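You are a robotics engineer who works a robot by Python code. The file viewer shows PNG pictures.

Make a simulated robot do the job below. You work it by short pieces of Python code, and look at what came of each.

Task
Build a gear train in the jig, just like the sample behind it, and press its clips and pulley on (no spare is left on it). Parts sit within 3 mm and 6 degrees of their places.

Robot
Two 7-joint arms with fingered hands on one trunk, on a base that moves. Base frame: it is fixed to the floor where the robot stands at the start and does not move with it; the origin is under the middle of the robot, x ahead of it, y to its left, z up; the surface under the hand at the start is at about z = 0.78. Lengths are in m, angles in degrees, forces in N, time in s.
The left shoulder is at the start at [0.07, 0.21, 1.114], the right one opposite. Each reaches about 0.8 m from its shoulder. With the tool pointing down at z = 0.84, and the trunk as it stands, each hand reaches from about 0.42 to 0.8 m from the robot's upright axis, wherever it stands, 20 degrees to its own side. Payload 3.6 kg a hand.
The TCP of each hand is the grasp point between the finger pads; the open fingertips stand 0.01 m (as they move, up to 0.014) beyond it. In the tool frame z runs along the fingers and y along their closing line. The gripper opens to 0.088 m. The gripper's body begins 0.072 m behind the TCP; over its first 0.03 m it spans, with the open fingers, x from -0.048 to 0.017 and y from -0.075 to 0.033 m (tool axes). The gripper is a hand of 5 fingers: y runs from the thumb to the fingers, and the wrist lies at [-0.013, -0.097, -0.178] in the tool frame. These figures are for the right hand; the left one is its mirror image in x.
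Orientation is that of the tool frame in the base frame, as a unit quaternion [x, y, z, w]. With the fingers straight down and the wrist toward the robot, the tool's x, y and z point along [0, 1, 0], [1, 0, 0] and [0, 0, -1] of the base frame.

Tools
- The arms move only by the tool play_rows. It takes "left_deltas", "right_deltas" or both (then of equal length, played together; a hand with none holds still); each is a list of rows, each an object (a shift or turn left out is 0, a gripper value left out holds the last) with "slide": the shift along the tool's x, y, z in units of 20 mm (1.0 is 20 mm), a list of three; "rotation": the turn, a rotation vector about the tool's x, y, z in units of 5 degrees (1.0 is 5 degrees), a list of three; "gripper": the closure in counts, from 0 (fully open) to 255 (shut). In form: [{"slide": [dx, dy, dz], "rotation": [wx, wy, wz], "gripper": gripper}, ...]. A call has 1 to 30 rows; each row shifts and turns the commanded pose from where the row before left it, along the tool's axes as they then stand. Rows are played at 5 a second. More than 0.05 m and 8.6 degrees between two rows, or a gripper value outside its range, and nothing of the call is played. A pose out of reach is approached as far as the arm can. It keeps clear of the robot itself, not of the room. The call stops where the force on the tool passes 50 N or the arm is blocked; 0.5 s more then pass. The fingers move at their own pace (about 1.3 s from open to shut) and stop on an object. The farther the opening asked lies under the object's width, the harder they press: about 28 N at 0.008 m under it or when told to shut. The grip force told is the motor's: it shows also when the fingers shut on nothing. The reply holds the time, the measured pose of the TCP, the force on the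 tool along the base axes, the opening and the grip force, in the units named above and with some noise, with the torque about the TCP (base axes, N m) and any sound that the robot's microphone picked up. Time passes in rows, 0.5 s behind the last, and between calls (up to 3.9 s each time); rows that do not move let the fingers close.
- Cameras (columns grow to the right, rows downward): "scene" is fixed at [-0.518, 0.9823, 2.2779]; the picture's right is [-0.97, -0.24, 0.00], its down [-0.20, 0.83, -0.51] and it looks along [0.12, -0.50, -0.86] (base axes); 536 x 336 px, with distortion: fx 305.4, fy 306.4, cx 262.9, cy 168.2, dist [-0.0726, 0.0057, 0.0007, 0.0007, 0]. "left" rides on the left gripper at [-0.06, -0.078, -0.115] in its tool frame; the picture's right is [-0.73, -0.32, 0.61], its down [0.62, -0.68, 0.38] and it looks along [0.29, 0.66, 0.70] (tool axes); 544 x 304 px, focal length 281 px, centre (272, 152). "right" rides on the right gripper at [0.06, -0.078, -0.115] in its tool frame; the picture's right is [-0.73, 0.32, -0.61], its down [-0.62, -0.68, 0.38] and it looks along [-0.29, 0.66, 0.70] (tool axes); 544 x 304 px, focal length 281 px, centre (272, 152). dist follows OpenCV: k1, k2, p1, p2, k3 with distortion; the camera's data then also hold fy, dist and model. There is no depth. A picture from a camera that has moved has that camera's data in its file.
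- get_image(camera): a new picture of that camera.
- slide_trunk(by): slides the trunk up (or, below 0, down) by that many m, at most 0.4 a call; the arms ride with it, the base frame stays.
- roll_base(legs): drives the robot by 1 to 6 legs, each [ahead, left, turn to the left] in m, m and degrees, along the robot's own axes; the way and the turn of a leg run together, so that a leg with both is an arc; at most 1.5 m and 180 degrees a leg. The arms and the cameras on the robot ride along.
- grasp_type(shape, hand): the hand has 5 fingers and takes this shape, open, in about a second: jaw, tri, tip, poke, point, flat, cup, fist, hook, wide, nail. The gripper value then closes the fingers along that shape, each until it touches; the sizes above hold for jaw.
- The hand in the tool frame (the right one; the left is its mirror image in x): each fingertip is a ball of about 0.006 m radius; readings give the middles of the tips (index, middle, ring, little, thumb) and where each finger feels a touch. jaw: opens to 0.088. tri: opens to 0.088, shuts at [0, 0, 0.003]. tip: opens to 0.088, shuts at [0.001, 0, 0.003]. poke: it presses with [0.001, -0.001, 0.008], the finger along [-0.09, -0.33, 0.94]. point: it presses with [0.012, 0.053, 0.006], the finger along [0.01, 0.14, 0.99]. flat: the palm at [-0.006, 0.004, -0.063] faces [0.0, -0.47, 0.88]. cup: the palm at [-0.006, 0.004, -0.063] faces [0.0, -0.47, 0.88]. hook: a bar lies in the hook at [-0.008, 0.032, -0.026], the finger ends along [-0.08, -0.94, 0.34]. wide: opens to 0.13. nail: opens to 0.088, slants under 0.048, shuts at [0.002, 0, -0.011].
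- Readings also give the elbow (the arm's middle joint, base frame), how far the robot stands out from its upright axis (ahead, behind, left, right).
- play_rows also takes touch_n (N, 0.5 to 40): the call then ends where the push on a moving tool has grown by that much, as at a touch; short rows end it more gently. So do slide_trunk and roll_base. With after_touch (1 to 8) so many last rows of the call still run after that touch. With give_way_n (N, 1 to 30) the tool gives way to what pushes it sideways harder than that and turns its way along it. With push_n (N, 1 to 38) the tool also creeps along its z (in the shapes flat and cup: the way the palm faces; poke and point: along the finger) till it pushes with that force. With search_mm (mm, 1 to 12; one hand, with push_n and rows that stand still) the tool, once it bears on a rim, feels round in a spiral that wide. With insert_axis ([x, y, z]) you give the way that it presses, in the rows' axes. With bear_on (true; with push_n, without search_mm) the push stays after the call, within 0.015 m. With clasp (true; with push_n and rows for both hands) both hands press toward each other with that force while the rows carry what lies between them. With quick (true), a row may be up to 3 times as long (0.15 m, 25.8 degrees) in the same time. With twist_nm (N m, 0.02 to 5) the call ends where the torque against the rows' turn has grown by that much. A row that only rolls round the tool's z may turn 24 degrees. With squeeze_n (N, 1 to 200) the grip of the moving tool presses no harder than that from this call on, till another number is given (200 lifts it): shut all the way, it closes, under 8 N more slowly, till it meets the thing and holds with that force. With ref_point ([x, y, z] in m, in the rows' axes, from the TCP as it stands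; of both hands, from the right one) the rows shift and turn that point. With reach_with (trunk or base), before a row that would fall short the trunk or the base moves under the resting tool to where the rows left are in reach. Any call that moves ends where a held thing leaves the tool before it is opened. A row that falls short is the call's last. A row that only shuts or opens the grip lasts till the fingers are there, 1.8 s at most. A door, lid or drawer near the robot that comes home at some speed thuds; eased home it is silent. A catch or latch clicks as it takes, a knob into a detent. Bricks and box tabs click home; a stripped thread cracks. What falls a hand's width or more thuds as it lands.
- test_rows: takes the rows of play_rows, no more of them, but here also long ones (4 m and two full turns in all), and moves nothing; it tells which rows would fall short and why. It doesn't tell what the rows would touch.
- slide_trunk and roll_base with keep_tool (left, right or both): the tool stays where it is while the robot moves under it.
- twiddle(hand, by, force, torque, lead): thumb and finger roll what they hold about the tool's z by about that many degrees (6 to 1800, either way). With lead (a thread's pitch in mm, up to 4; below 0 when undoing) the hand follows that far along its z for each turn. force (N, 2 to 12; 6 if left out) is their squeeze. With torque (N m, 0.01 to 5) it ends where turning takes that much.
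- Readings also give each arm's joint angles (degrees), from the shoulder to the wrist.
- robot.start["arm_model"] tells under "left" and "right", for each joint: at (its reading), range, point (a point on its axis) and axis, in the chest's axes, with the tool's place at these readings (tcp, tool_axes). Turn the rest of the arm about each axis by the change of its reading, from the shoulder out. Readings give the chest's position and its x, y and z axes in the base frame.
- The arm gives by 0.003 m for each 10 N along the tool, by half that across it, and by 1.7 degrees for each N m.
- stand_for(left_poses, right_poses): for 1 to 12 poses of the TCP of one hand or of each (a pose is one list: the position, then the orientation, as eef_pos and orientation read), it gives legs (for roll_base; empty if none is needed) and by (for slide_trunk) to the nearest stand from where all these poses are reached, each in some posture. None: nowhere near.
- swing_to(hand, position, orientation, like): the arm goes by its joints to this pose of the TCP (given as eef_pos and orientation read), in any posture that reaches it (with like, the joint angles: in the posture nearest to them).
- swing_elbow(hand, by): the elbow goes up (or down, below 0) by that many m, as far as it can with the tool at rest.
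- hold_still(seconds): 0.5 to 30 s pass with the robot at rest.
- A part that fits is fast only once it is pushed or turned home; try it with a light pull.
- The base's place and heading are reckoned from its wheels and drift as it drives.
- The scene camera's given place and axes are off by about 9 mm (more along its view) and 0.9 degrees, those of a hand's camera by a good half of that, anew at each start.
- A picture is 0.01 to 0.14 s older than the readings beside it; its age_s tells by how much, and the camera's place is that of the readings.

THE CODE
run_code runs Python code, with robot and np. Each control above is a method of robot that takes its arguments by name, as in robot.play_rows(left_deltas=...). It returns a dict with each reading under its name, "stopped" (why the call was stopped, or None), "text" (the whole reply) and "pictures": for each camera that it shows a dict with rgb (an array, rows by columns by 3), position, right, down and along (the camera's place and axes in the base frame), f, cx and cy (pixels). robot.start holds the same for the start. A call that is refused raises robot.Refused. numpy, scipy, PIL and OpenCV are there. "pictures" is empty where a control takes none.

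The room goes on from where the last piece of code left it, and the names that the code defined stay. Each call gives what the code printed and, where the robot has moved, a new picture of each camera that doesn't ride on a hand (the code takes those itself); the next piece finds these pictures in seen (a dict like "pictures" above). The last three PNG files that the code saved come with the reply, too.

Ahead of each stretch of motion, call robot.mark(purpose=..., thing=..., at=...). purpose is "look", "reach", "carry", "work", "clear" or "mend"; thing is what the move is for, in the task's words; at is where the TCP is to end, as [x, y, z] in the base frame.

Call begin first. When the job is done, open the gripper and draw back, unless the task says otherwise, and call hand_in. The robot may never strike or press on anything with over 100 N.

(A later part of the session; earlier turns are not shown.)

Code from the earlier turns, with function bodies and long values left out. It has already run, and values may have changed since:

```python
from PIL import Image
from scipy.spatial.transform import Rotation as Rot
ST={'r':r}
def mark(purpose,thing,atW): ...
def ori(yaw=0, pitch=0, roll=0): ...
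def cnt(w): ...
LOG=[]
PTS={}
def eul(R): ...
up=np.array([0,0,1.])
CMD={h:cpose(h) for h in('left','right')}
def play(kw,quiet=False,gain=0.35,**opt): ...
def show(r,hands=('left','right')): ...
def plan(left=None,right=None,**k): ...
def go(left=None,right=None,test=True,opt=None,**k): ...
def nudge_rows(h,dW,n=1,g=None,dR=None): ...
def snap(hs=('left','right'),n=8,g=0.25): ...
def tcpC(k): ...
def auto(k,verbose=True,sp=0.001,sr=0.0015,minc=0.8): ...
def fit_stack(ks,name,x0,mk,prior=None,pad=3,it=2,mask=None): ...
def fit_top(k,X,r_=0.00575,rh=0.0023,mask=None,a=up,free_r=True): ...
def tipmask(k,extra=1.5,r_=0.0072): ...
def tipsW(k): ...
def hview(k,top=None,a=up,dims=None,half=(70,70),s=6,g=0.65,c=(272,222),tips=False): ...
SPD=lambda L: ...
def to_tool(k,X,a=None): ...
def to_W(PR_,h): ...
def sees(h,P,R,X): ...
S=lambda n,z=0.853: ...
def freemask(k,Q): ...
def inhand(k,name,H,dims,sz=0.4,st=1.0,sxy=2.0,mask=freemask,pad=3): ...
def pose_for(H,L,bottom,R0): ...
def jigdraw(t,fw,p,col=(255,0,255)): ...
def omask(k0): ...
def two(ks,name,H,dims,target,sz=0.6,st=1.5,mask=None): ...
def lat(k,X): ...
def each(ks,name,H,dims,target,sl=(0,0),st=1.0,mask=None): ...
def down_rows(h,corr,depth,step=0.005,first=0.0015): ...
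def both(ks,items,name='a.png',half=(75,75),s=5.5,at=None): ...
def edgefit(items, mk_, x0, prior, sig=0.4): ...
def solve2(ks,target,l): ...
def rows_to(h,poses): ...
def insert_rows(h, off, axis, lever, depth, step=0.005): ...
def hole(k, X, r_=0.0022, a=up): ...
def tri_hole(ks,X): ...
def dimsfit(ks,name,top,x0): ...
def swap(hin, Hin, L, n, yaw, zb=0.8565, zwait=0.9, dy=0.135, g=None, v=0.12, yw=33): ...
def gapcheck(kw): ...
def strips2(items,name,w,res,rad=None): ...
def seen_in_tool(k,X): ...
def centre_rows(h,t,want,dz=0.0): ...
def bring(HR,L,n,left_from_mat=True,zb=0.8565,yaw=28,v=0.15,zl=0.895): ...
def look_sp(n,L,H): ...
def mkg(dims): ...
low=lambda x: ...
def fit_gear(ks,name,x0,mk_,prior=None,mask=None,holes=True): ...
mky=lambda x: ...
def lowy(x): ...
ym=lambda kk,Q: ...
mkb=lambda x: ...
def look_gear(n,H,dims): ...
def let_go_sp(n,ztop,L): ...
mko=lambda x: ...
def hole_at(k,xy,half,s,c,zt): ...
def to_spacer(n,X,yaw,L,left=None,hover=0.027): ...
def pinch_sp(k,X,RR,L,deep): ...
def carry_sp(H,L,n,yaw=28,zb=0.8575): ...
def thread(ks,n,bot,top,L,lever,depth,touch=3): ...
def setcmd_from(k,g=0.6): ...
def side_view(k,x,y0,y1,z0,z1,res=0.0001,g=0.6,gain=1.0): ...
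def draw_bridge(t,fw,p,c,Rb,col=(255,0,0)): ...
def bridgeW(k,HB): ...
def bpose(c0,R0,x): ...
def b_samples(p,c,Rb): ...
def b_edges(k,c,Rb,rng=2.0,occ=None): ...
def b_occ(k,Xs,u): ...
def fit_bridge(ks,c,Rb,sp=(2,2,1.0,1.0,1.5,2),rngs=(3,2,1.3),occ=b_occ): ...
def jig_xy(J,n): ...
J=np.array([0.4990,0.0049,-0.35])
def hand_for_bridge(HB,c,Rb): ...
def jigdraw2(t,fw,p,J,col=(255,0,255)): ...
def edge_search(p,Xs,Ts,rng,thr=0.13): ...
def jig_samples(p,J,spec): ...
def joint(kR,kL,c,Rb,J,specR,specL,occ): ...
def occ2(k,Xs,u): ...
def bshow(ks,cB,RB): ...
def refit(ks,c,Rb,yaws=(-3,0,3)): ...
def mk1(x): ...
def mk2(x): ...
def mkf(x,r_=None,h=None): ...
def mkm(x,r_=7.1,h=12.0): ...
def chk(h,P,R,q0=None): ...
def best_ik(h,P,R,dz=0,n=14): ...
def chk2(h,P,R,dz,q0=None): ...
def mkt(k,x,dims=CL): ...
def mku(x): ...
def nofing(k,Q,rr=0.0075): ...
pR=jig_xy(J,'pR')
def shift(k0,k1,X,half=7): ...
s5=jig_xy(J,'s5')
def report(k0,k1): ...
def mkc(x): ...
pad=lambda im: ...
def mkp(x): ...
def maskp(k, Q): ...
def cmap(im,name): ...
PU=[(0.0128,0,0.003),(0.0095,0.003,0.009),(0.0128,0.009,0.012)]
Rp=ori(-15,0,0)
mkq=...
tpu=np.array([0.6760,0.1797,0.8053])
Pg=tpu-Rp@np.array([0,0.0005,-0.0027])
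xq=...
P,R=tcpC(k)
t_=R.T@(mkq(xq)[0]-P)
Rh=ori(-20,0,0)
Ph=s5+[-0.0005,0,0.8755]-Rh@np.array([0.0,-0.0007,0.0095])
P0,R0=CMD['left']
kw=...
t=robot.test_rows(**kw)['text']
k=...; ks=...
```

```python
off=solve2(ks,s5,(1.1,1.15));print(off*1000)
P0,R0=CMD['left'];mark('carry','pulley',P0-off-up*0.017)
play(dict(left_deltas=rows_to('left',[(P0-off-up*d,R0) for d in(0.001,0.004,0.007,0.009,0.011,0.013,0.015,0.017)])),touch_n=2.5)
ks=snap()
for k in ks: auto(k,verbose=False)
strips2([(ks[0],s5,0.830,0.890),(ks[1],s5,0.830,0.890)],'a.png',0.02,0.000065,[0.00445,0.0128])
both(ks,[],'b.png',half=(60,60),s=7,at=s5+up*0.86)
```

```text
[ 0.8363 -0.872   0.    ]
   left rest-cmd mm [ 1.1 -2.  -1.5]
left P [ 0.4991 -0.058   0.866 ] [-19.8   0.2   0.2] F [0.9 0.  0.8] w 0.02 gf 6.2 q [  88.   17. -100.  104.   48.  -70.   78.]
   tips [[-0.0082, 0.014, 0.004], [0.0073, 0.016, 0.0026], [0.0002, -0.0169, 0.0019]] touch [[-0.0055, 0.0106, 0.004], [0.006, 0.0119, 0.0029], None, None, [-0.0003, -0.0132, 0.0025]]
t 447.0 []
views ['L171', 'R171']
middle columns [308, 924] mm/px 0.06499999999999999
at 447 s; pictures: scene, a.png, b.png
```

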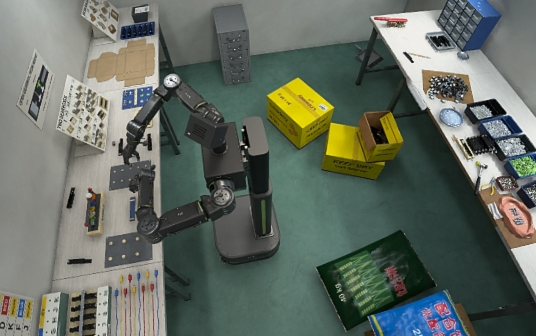

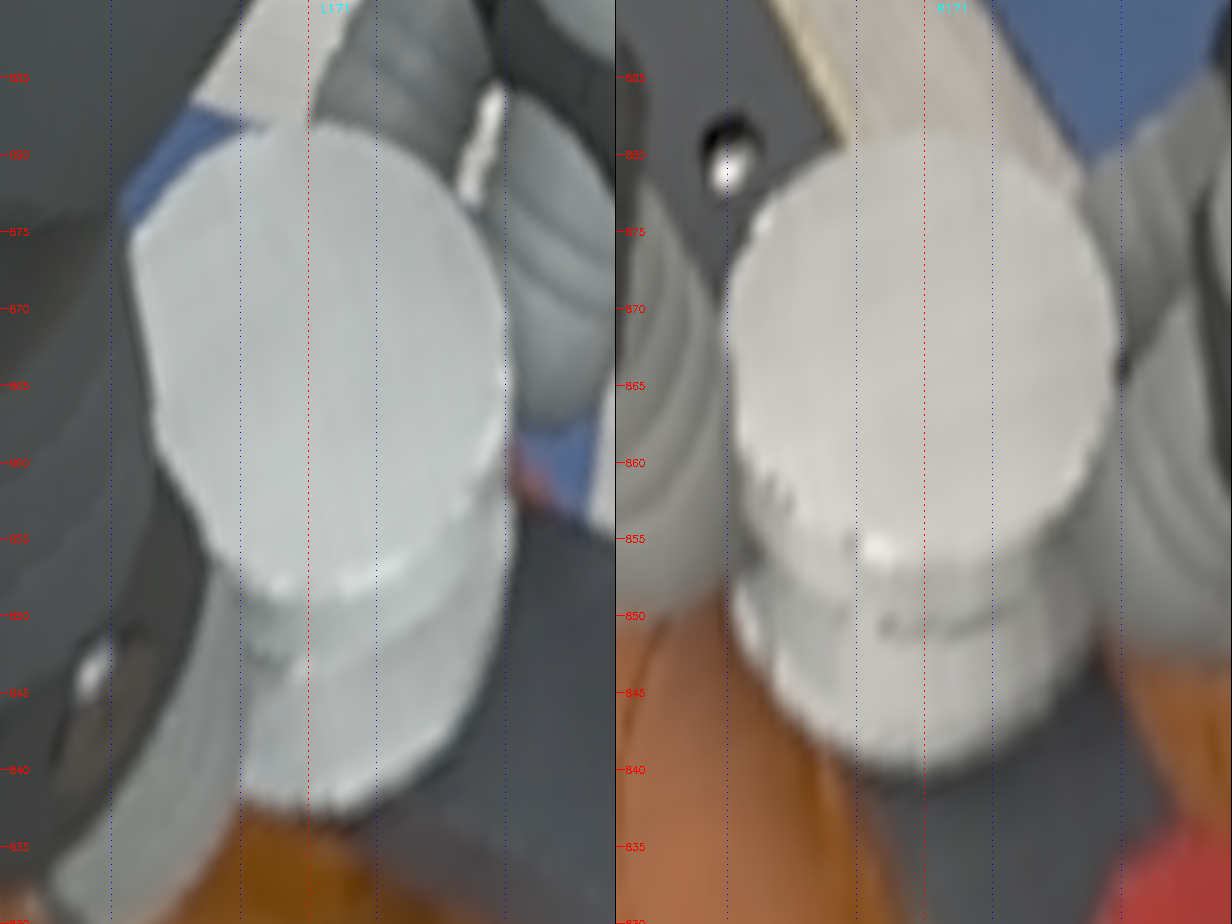

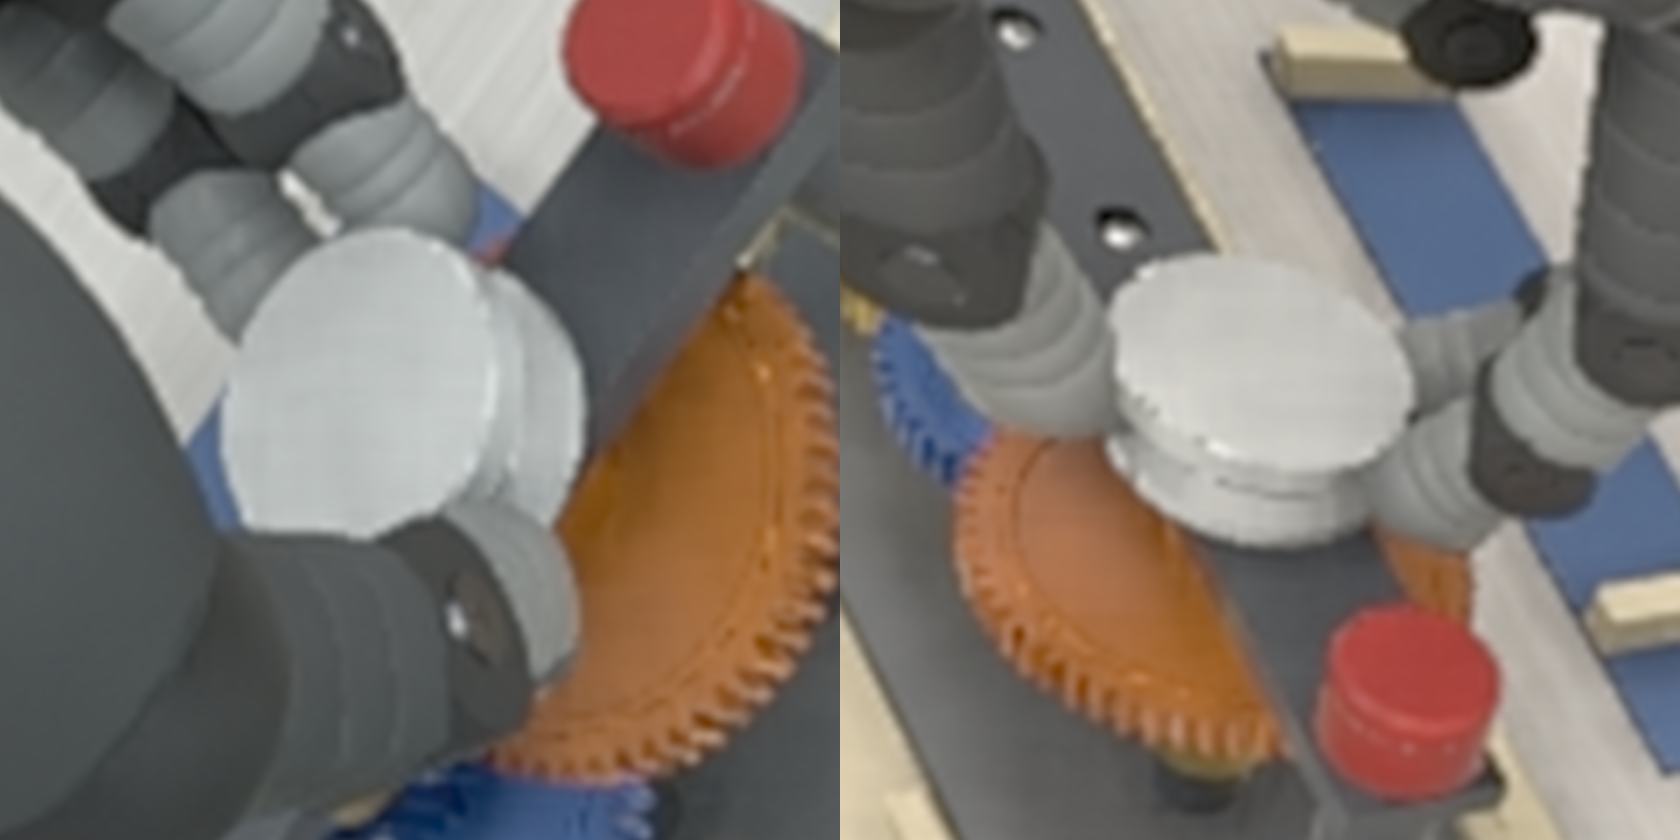

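```python
mark('work','pulley',s5+up*0.884)
play(dict(left_deltas=[{'gripper':cnt(0.036)}]))
ks=snap()
for k in ks: auto(k,verbose=False)
kb=ks
strips2([(ks[0],s5,0.830,0.890),(ks[1],s5,0.830,0.890)],'a.png',0.02,0.000065,[0.00445,0.0128])
f=np.array([0.09,-0.33,0.94]);f/=np.linalg.norm(f);PK=np.array([-0.001,-0.001,0.008])
Rb_=ori(-20,0,0);d=Rb_@f;v=np.cross(d,-up);Rk=Rot.from_rotvec(v/np.linalg.norm(v)*np.arcsin(np.linalg.norm(v))).as_matrix()@Rb_;print(eul(Rk))
P0,R0=CMD['left'];P,R=tcpC(ks[0]);print(P0,P)
hub=s5+solve2(ks,s5,(-0.1,-0.3));Pk=hub+up*0.877-Rk@PK+(P0-P)*0.5;print(hub,Pk,chk('left',Pk,Rk))
kw=plan(left=[(P0+up*0.016,R0),(Pk,Rk)],v=0.08,rad=0.006,n=7)
t=robot.test_rows(**kw)['text'];print(t[:40])
if t.startswith('every'):
    play(kw)
    r=robot.grasp_type(shape='poke',hand='left');ST['r']=r;LOG.append(r['text']);show(r,['left']);print(r['left_fingertips'])
    ks=snap()
    for k in ks: auto(k,verbose=False)
    both(ks,[],'b.png',half=(75,75),s=5.5,at=s5+up*0.87)
```

```text
left rest-cmd mm [-0.6 -0.9 -1. ]
left P [ 0.4978 -0.0576  0.866 ] [-19.8   0.3   0.3] F [ 0.5  0.4 -0.2] w 0.0353 gf 0.1 q [  87.   17. -100.  104.   48.  -70.   78.]
t 448.7 []
views ['L172', 'R172']
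middle columns [308, 924] mm/px 0.06499999999999999
[-20.88  -5.16  19.34]
[ 0.4982 -0.057   0.8666] [ 0.498  -0.0573  0.8654]
[ 0.4983 -0.0563  0.    ] [ 0.4974 -0.0539  0.8854] [  86.   24. -104.  117.   21.  -66.   96.] err 0.0 mm 0.0 deg margin 15
every row is in reach
left fingertips at
   left rest-cmd mm [ 0.9  0.3 -1.4]
left P [ 0.4982 -0.0536  0.884 ] [-21.1  -5.1  19.3] F [ 0.2  0.6 -0.1] w 0.0352 gf 0.0 q [  83.   24. -101.  116.   20.  -68.   93.]
t 450.7 []
left P [ 0.4982 -0.0535  0.8838] [-21.1  -5.1  19.3] F [-0.7 -0.1  0.1] w 0.0 gf 0.1 q [  83.   24. -101.  116.   20.  -68.   93.]
t 452.3 []
[[0.0005, 0.0121, 0.0045], [0.0077, -0.0029, -0.0384], [0.0206, -0.0058, -0.0428], [0.0328, -0.0072, -0.0467], [-0.0277, 0.034, -0.0247]]
views ['L173', 'R173']
at 452 s; pictures: scene, a.png, b.png
```

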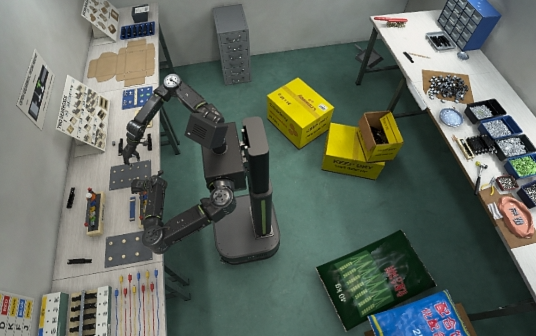

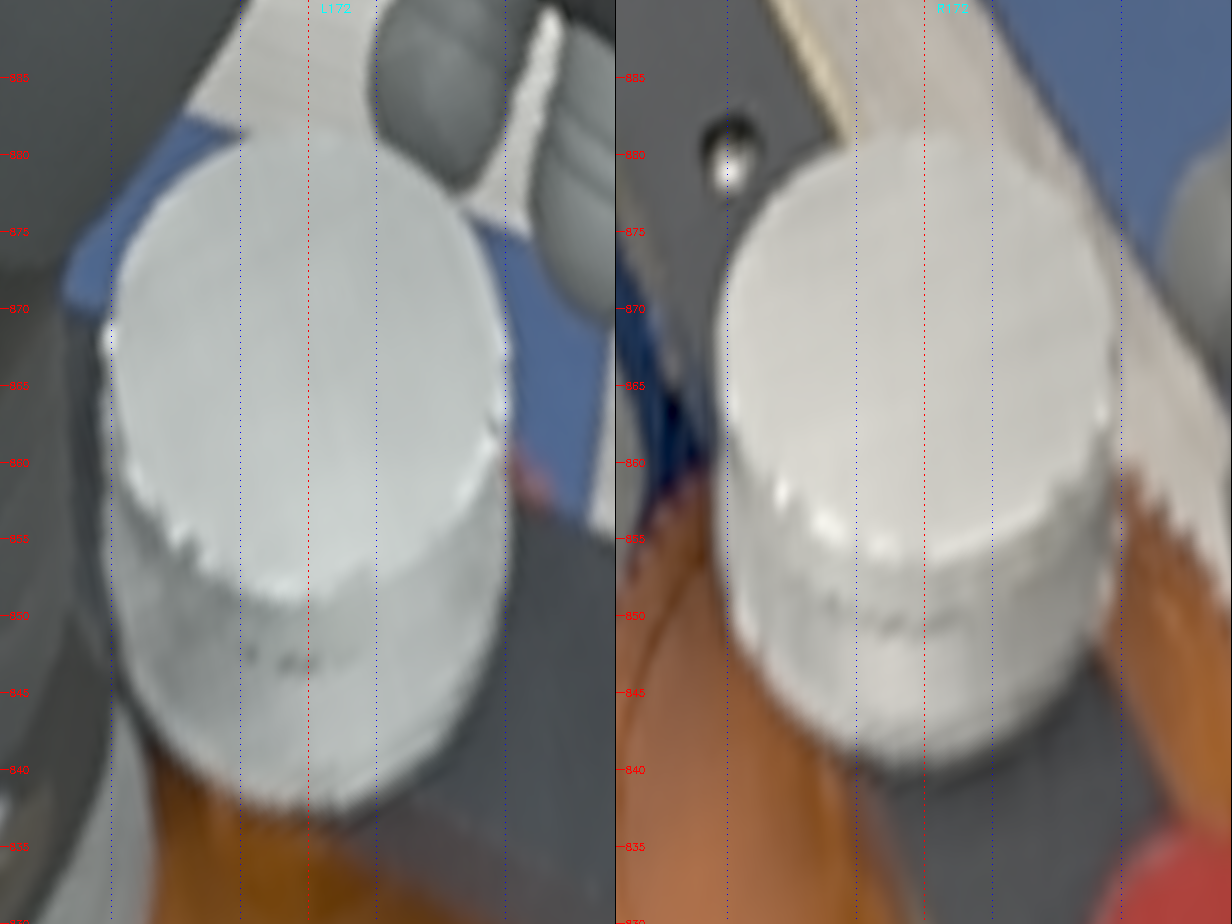

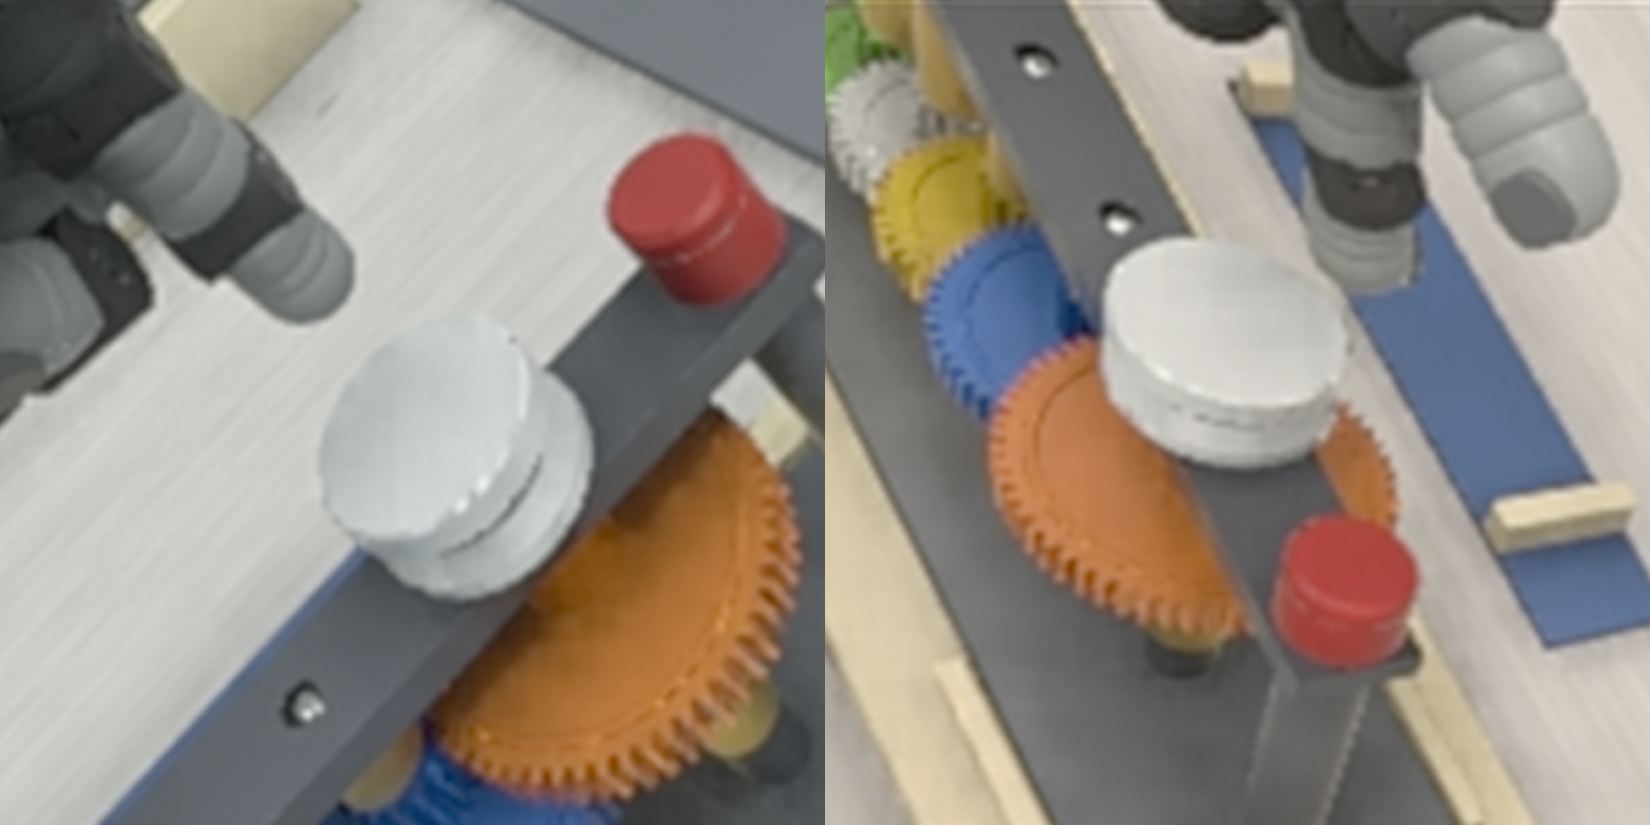

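```python
print(r['text'][:200].replace('\n',' | '))
r=play(dict(left_deltas=[dict(nudge_rows('left',[0,0,-0.002],1)[0],gripper=255),{},{}]),squeeze_n=200);print(r['left_fingertips'])
ks=snap()
for k in ks: auto(k,verbose=False)
print(tipsW(ks[0])[0],hub)
both(ks,[],'b.png',half=(75,75),s=5.5,at=s5+up*0.87)
```

```text
t: 452.3 | left_eef_pos: [0.2907, 0.4412, 0.8848] | left_orientation: [0.668, 0.723, 0.093, 0.146] | left_contact_force: [-0.6, -0.4, 0.1] | left_wrist_torque: [0.0, 0.03, 0.0] | left_width: 0.0 | left_grasp_forc
   left rest-cmd mm [-0.6 -0.1 -1.3]
left P [ 0.4971 -0.054   0.8816] [-21.1  -5.1  19.4] F [-0.2 -0.6  0.3] w 0.0 gf 0.1 q [  83.   24. -101.  117.   20.  -68.   93.]
t 453.4 []
[[-0.0035, -0.0083, -0.0012], [0.0078, -0.0029, -0.0388], [0.0212, -0.0051, -0.046], [0.0318, -0.0068, -0.0515], [-0.013, 0.0045, -0.0315]]
views ['L174', 'R174']
[ 0.4882 -0.0541  0.8809] [ 0.4983 -0.0563  0.    ]
at 453 s; pictures: scene, b.png
```

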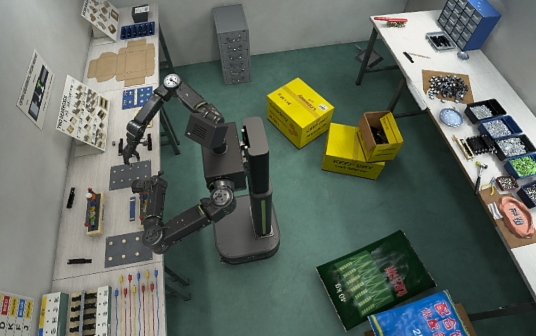

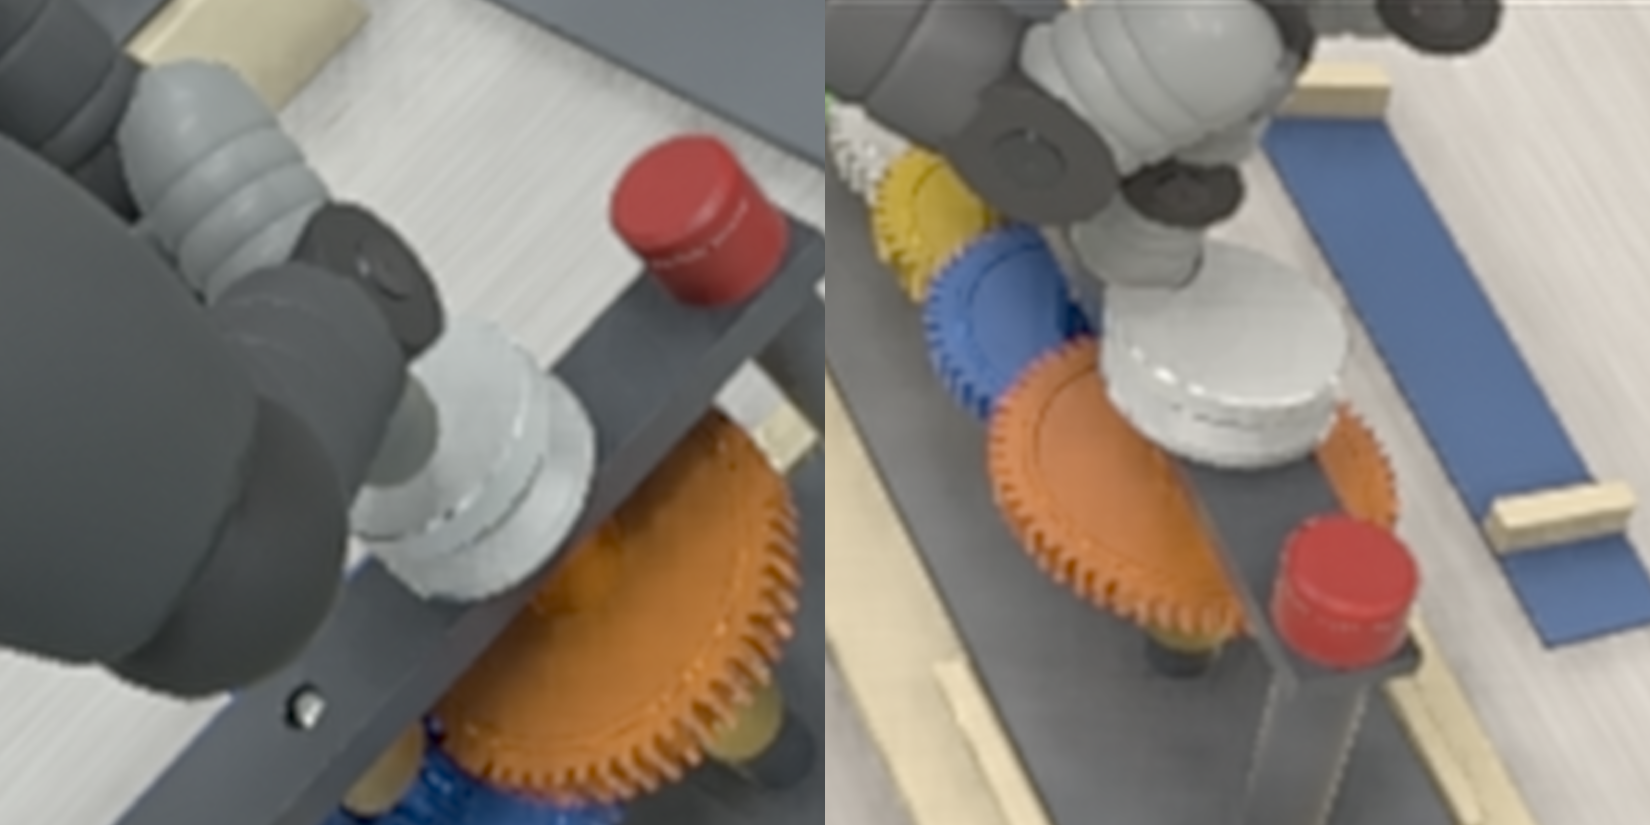

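```python
r=robot.hold_still(seconds=0.6);ST['r']=r;LOG.append(r['text']);show(r,['left']);print(r['left_fingertips'])
ks=snap()
for k in ks: auto(k,verbose=False)
print(tipsW(ks[0])[0],hub)
both(ks,[],'b.png',half=(75,75),s=5.5,at=s5+up*0.87)
```

```text
left P [ 0.4971 -0.0539  0.8817] [-21.1  -5.1  19.4] F [-0.4  0.1  0. ] w 0.0 gf 0.1 q [  83.   24. -101.  116.   20.  -68.   93.]
t 454.0 []
[[-0.004, -0.0088, -0.0006], [0.0078, -0.0029, -0.0388], [0.0212, -0.0051, -0.046], [0.0318, -0.0068, -0.0515], [-0.0135, 0.003, -0.0308]]
views ['L175', 'R175']
[ 0.4878 -0.0545  0.8803] [ 0.4983 -0.0563  0.    ]
at 454 s; pictures: scene, b.png
```

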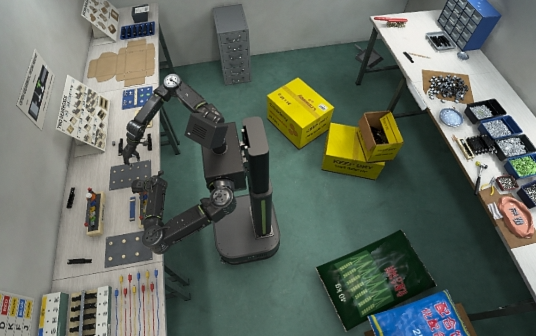

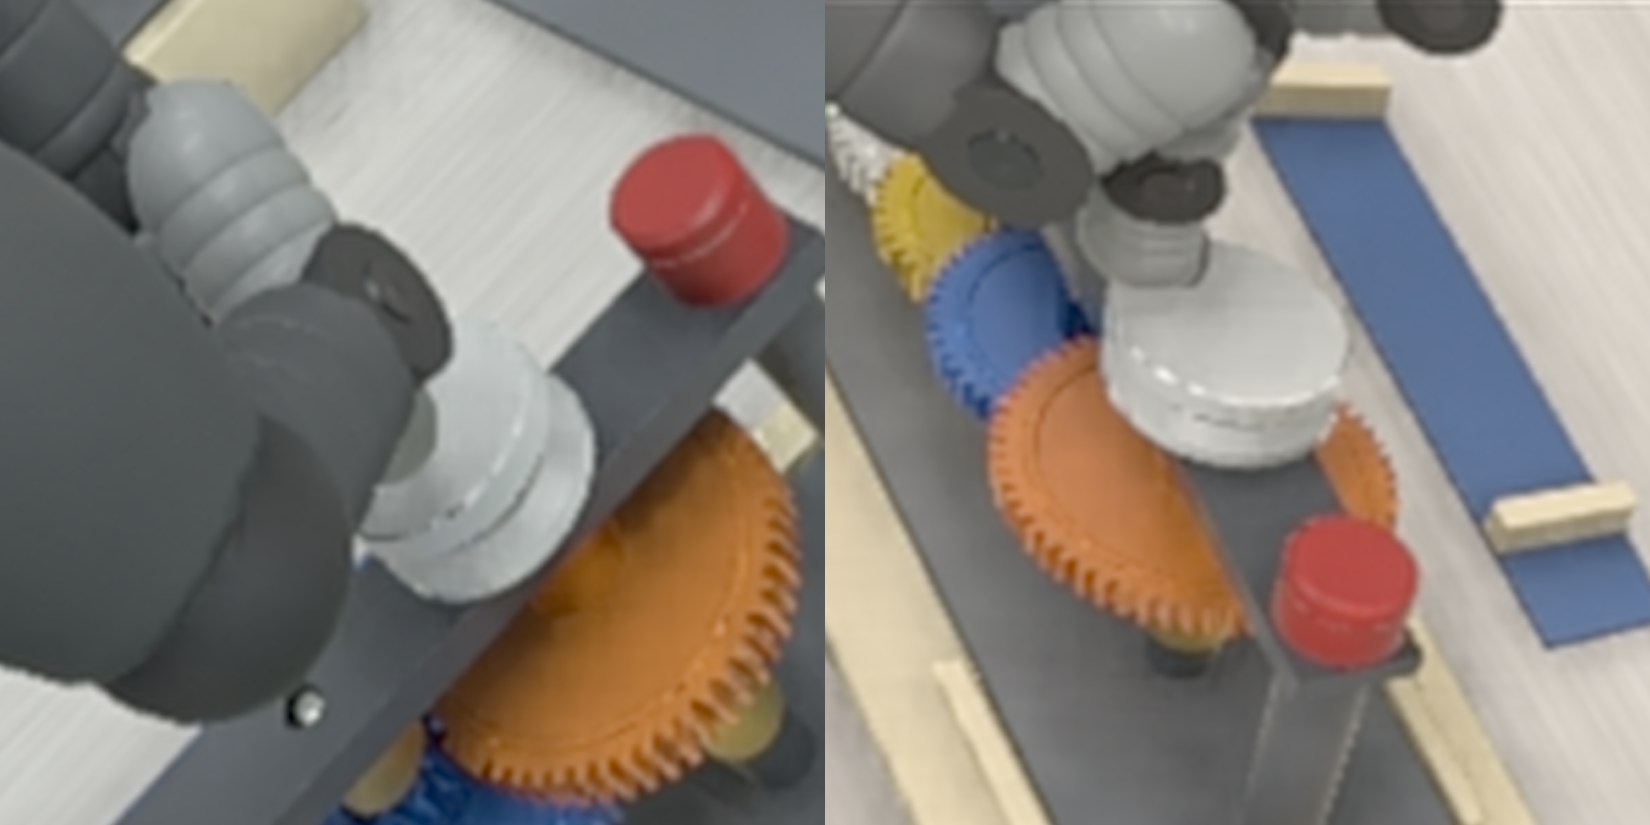

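```python
mark('work','pulley',CMD['left'][0]+[0.0095,-0.0015,-0.007])
r=play(dict(left_deltas=nudge_rows('left',[0.0097,-0.0016,-0.003],2)));print(r['left_fingertips'])
ks=snap(('left',));auto(ks[0],verbose=False);tw=tipsW(ks[0])[0];print(tw,hub)
if np.linalg.norm((tw-hub)[:2])<0.0035:
    r=play(dict(left_deltas=[{}]*8),push_n=25);print(r['left_mean force'],r['left_fingertips'])
ks=snap()
for k in ks: auto(k,verbose=False)
both(ks,[],'b.png',half=(75,75),s=5.5,at=s5+up*0.87)
```

```text
left rest-cmd mm [0.1 1.  0.5]
left P [ 0.5072 -0.0544  0.8799] [-21.   -5.   19.4] F [ 0.1 -0.5 -0.7] w 0.0 gf 0.2 q [  82.   24. -101.  114.   20.  -67.   92.]
t 455.1 []
[[-0.004, -0.0088, -0.0006], [0.0078, -0.0029, -0.0388], [0.0212, -0.0051, -0.046], [0.0318, -0.0068, -0.0515], [-0.0135, 0.003, -0.0308]]
views ['L176']
[ 0.4978 -0.0565  0.8777] [ 0.4983 -0.0563  0.    ]

left P [ 0.506  -0.0558  0.8732] [-21.3  -5.3  19.9] F [-4.3  2.3 22.7] w 0.0 gf 0.0 q [  81.   24. -101.  113.   18.  -66.   92.]
   tips [[-0.0028, -0.0057, 0.0005], [0.0078, -0.0029, -0.0388], [-0.0122, 0.0037, -0.0299]] touch [[-0.0014, -0.0039, 0.0061], None, None, None, None]
t 457.4 ['heard: snap']
[-1.31, 0.04, 18.47] [[-0.0028, -0.0057, 0.0005], [0.0078, -0.0029, -0.0388], [0.0212, -0.0051, -0.046], [0.0318, -0.0068, -0.0515], [-0.0122, 0.0037, -0.0299]]
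views ['L177', 'R177']
at 457 s; pictures: scene, b.png
```

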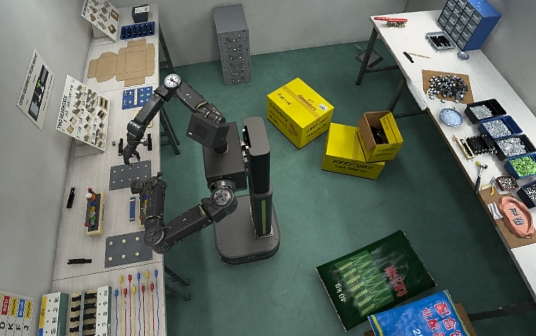

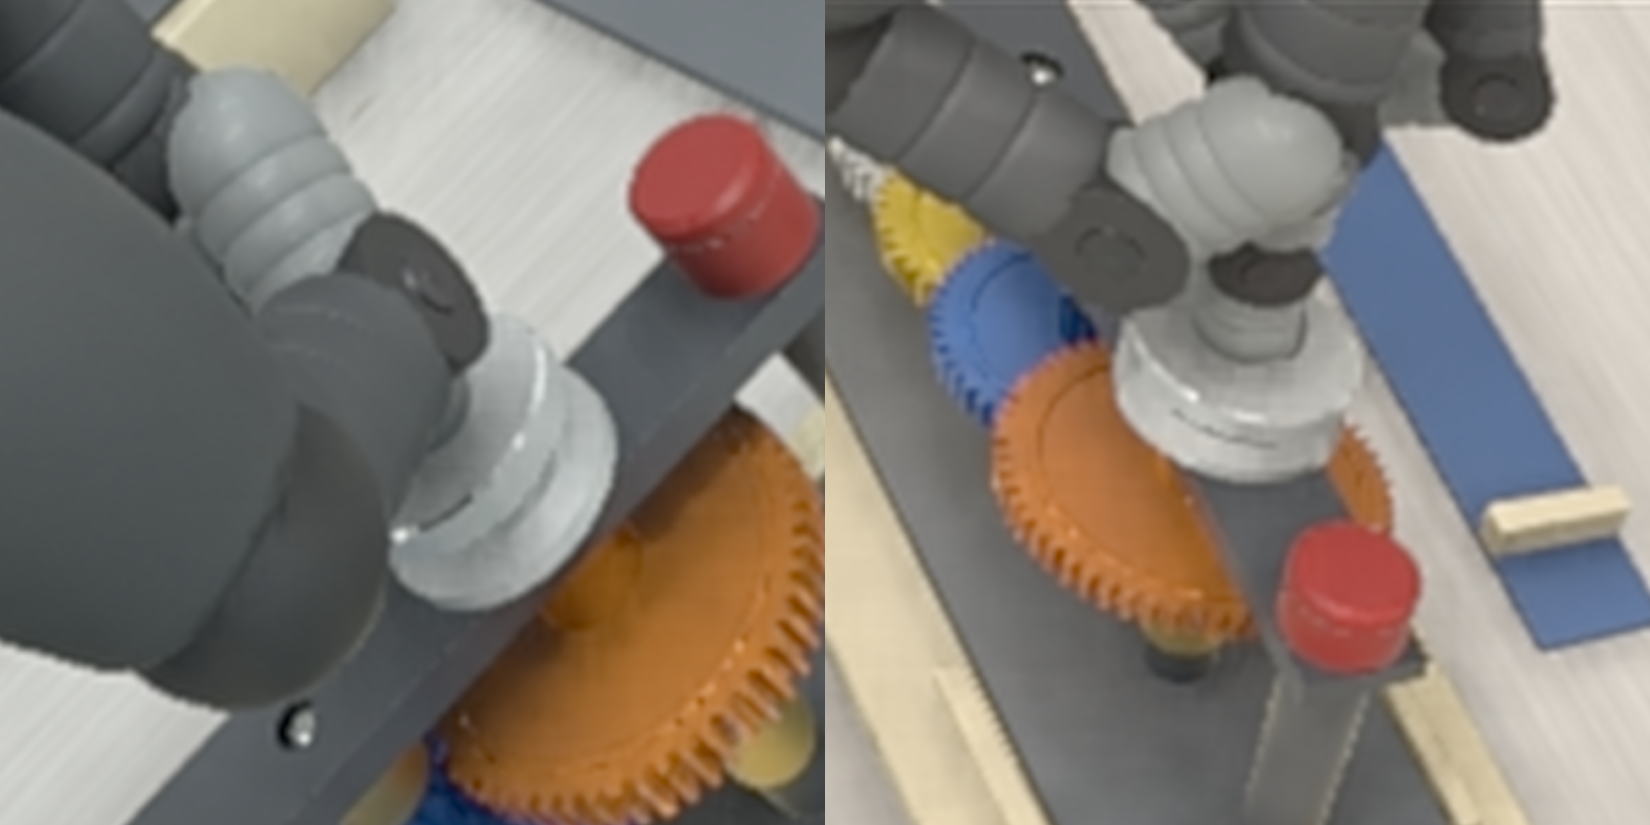

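```python
P0,R0=CMD['left'];Rb_=ori(-20,0,0);Pt=hub+up*(0.887+0.011);mark('work','pulley',hub+up*0.887)
r=go(left=[(P0+up*0.018,R0),(Pt,Rb_)],v=0.08,rad=0.006,n=8,opt=dict(gain=1.0))
r=robot.grasp_type(shape='tri',hand='left');ST['r']=r;LOG.append(r['text']);show(r,['left']);print(r['left_fingertips'])
ks=snap()
for k in ks: auto(k)
print(CMD['left'][0],tcpC(ks[0])[0])
strips2([(ks[0],s5,0.830,0.890),(ks[1],s5,0.830,0.890),(kb[1],s5,0.830,0.890)],'a.png',0.02,0.000065,[0.00445,0.0128])
both(ks,[],'b.png',half=(75,75),s=5.5,at=s5+up*0.86)
```

```text
left rest-cmd mm [  1.8   1.  -11.4]
left P [ 0.5001 -0.0553  0.8866] [-20.1  -0.   -0.4] F [-0.4  0.3  0. ] w 0.0 gf 0.1 q [ 89.  18. -98. 104.  51. -70.  76.]
t 460.5 []
left P [ 0.5004 -0.0557  0.8871] [-20.1  -0.   -0.4] F [-0.2  0.8 -0.3] w 0.0812 gf 0.1 q [ 89.  17. -98. 104.  52. -70.  76.]
t 461.4 []
[[-0.0069, 0.0462, 0.0041], [0.0083, 0.046, 0.0041], [0.0212, -0.0051, -0.046], [0.0312, -0.0068, -0.052], [-0.0004, -0.0472, 0.0022]]
views ['L178', 'R178']
L178 fix [ 0.2 -0.7  0.4  0.2 -0.1  0.7] {'jnr': (0.96, 0.2), 'mLfr': (0.96, 0.2), 'mRfl': (0.89, 0.1), 'mRnl': (1.0, 0.1)}
R178 fix [ 0.3  0.2 -0.1  0.1 -0.2  0.2] {'jfr': (0.89, 0.1), 'jnr': (0.98, 0.0), 'mRnl': (0.95, 0.1)}
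[ 0.5001 -0.0553  0.8866] [ 0.5002 -0.056   0.887 ]
middle columns [308, 924, 1540] mm/px 0.06499999999999999
at 462 s; pictures: scene, a.png, b.png
```

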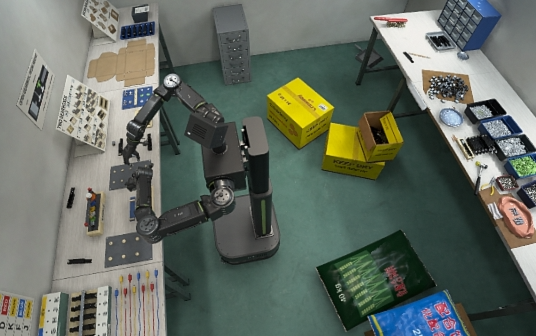

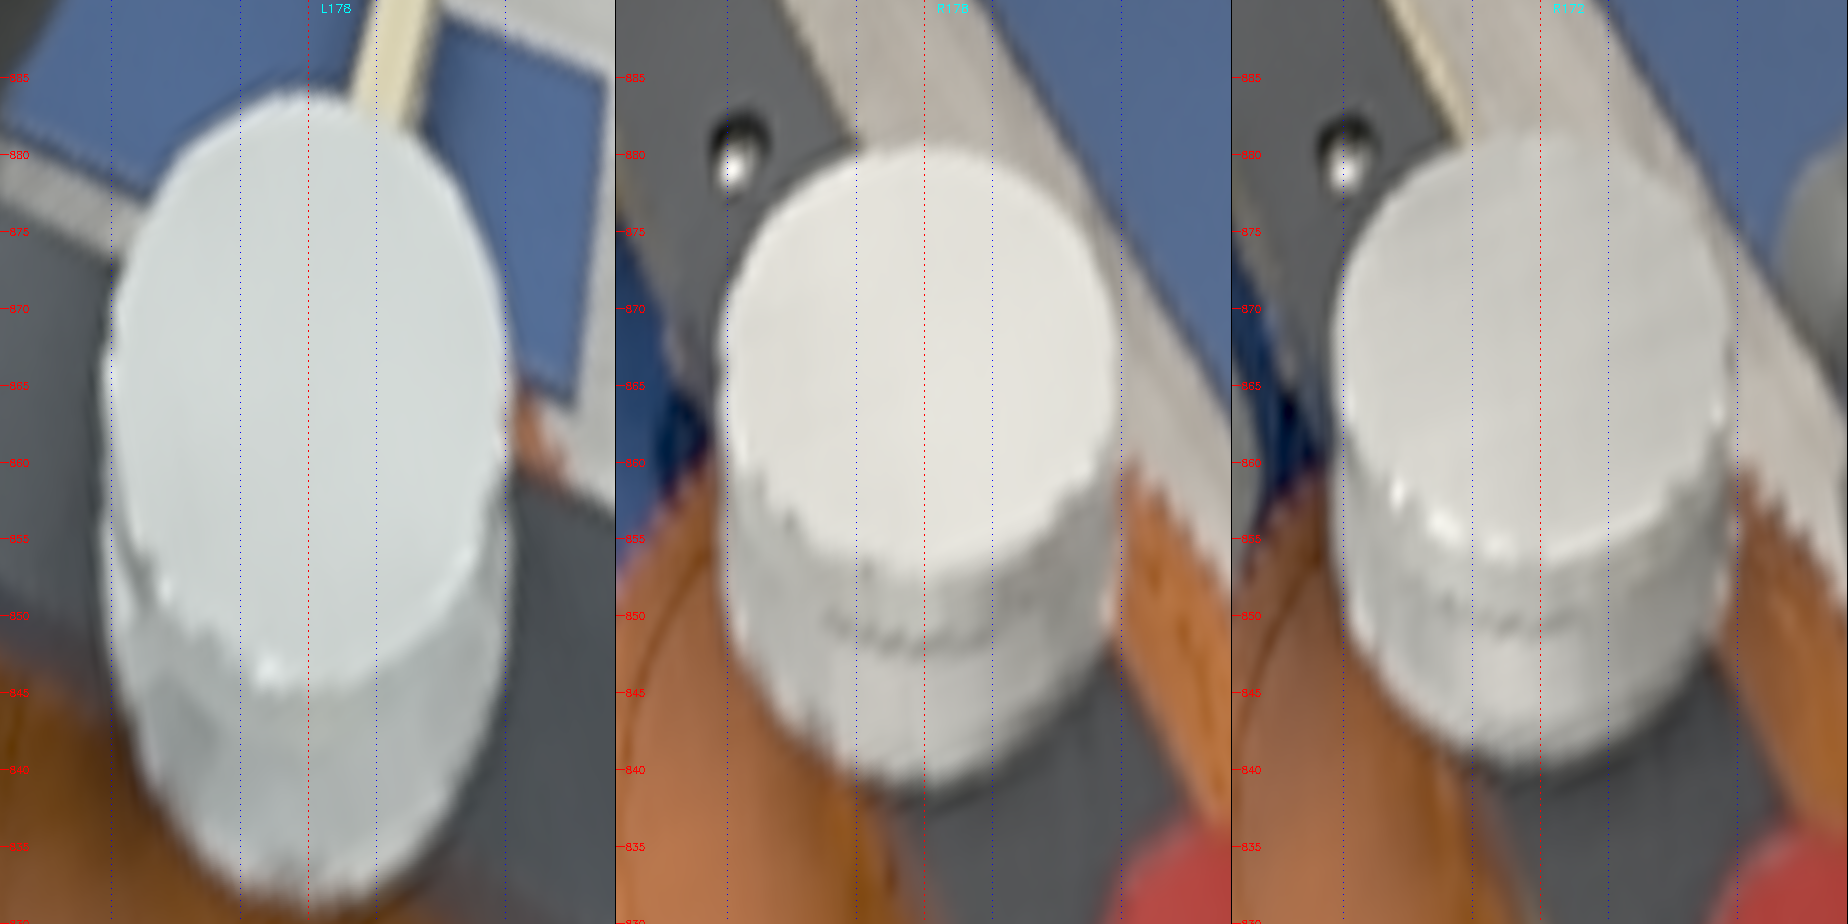

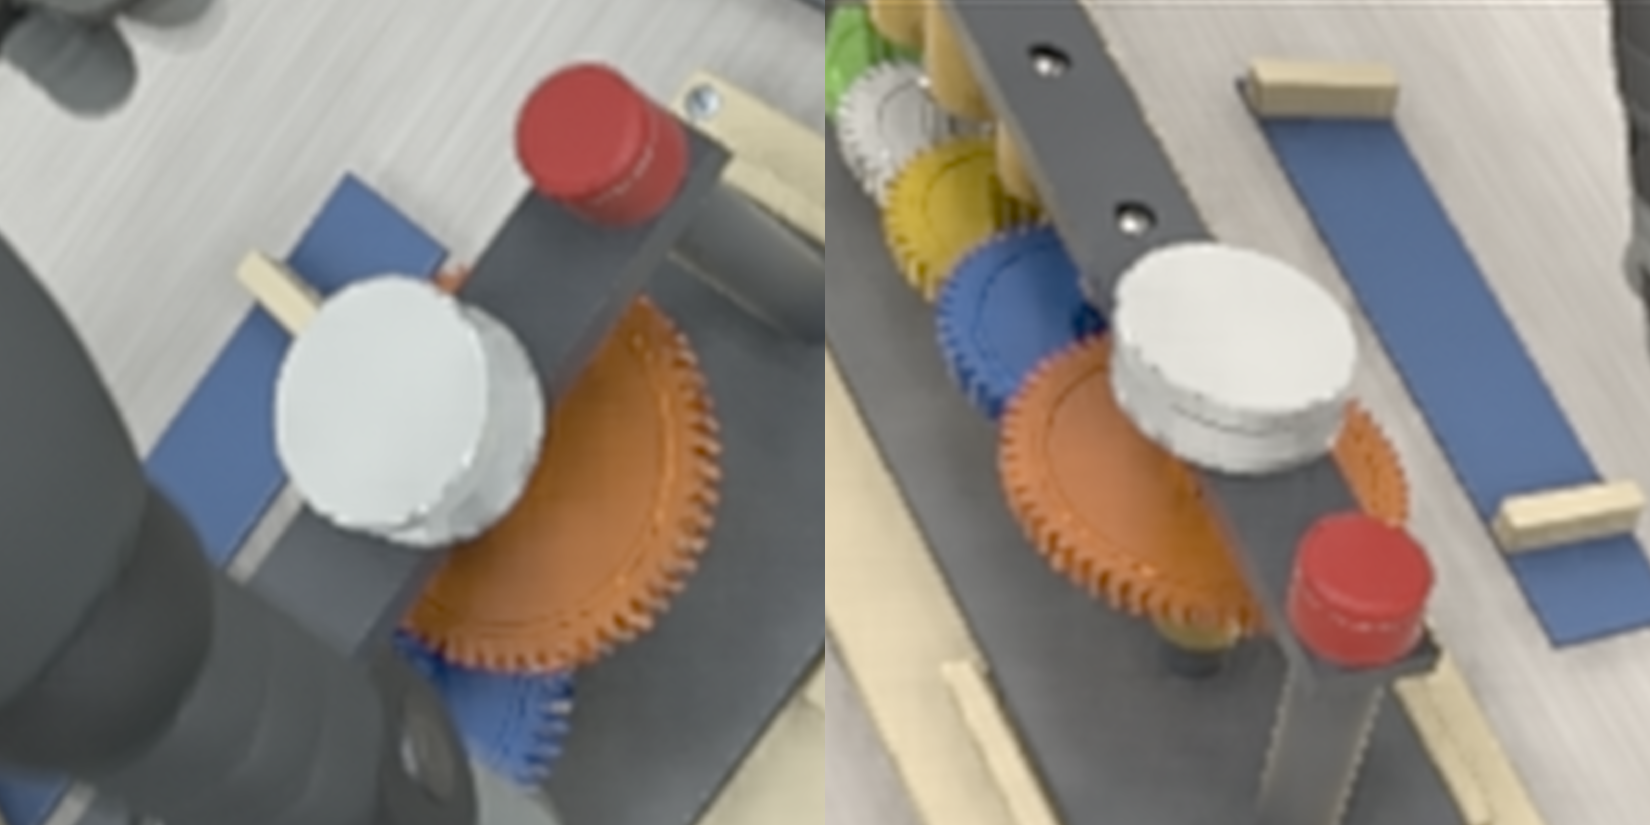

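```python
P0,R0=CMD['left'];Pg=np.array([0.4985,-0.0562,0.8648])-R0@np.array([0,0.0002,0])+[-0.0003,0.0006,0];mark('work','pulley',Pg)
rows=rows_to('left',[(Pg+up*d,R0) for d in(0.018,0.014,0.01,0.006,0.002,0.0)]);rows[0]['gripper']=cnt(0.034)
play(dict(left_deltas=rows+[{'gripper':255}]),squeeze_n=5)
k0=snap();auto(k0[1],verbose=False)
r=play(dict(left_deltas=nudge_rows('left',[0,0,0.0022],2)+[{},{},{}]));print(r['left_mean force'])
ks=snap()
for k in ks: auto(k,verbose=False)
def rep2(a,b): print('pulley',shift(a,b,s5+[-0.005,-0.011,0.856],6),'| orange',shift(a,b,s5+[-0.016,-0.014,0.841],7),'| clip',shift(a,b,pR+up*0.866,8),'| shaft4',shift(a,b,jig_xy(J,'s4')+up*0.854,5),'| jig',shift(a,b,PTS['jnr']))
rep2(k0[1],ks[1])
both([k0[1],ks[1]],[],'b.png',half=(60,60),s=7,at=s5+up*0.85)
```

```text
left rest-cmd mm [0.1 0.  1.3]
left P [ 0.4981 -0.0555  0.8661] [-20.1  -0.1  -0.4] F [ 0.9 -0.1  0.3] w 0.0197 gf 4.8 q [ 87.  17. -99. 104.  48. -70.  77.]
   tips [[-0.007, 0.015, 0.004], [0.0065, 0.015, 0.0039], [0.0003, -0.0172, 0.0022]] touch [[-0.0068, 0.0113, 0.0045], [0.0059, 0.0111, 0.0039], None, None, [-0.0003, -0.0131, 0.0018]]
t 464.5 []
views ['L179', 'R179']
   left rest-cmd mm [ 1.5 -0.9 -0.5]
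left P [ 0.4996 -0.0564  0.867 ] [-20.1  -0.   -0.5] F [ 0.4  0.2 -0.7] w 0.0194 gf 5.3 q [ 87.  17. -99. 104.  49. -70.  77.]
   tips [[-0.007, 0.015, 0.004], [0.0065, 0.015, 0.0039], [0.0003, -0.0172, 0.0022]] touch [[-0.0053, 0.0111, 0.0041], [0.006, 0.0105, 0.0041], None, None, [0.0005, -0.0132, 0.0023]]
t 465.7 []
[0.09, 0.34, -0.33]
views ['L180', 'R180']
pulley up 0.07 mm (side 1.13 px, c 1.00) | orange up 0.21 mm (side 0.48 px, c 0.88) | clip up -0.15 mm (side 0.43 px, c 0.99) | shaft4 up -0.01 mm (side -0.12 px, c 0.98) | jig up 0.00 mm (side 0.00 px, c 0.99)
at 466 s; pictures: scene, b.png
```

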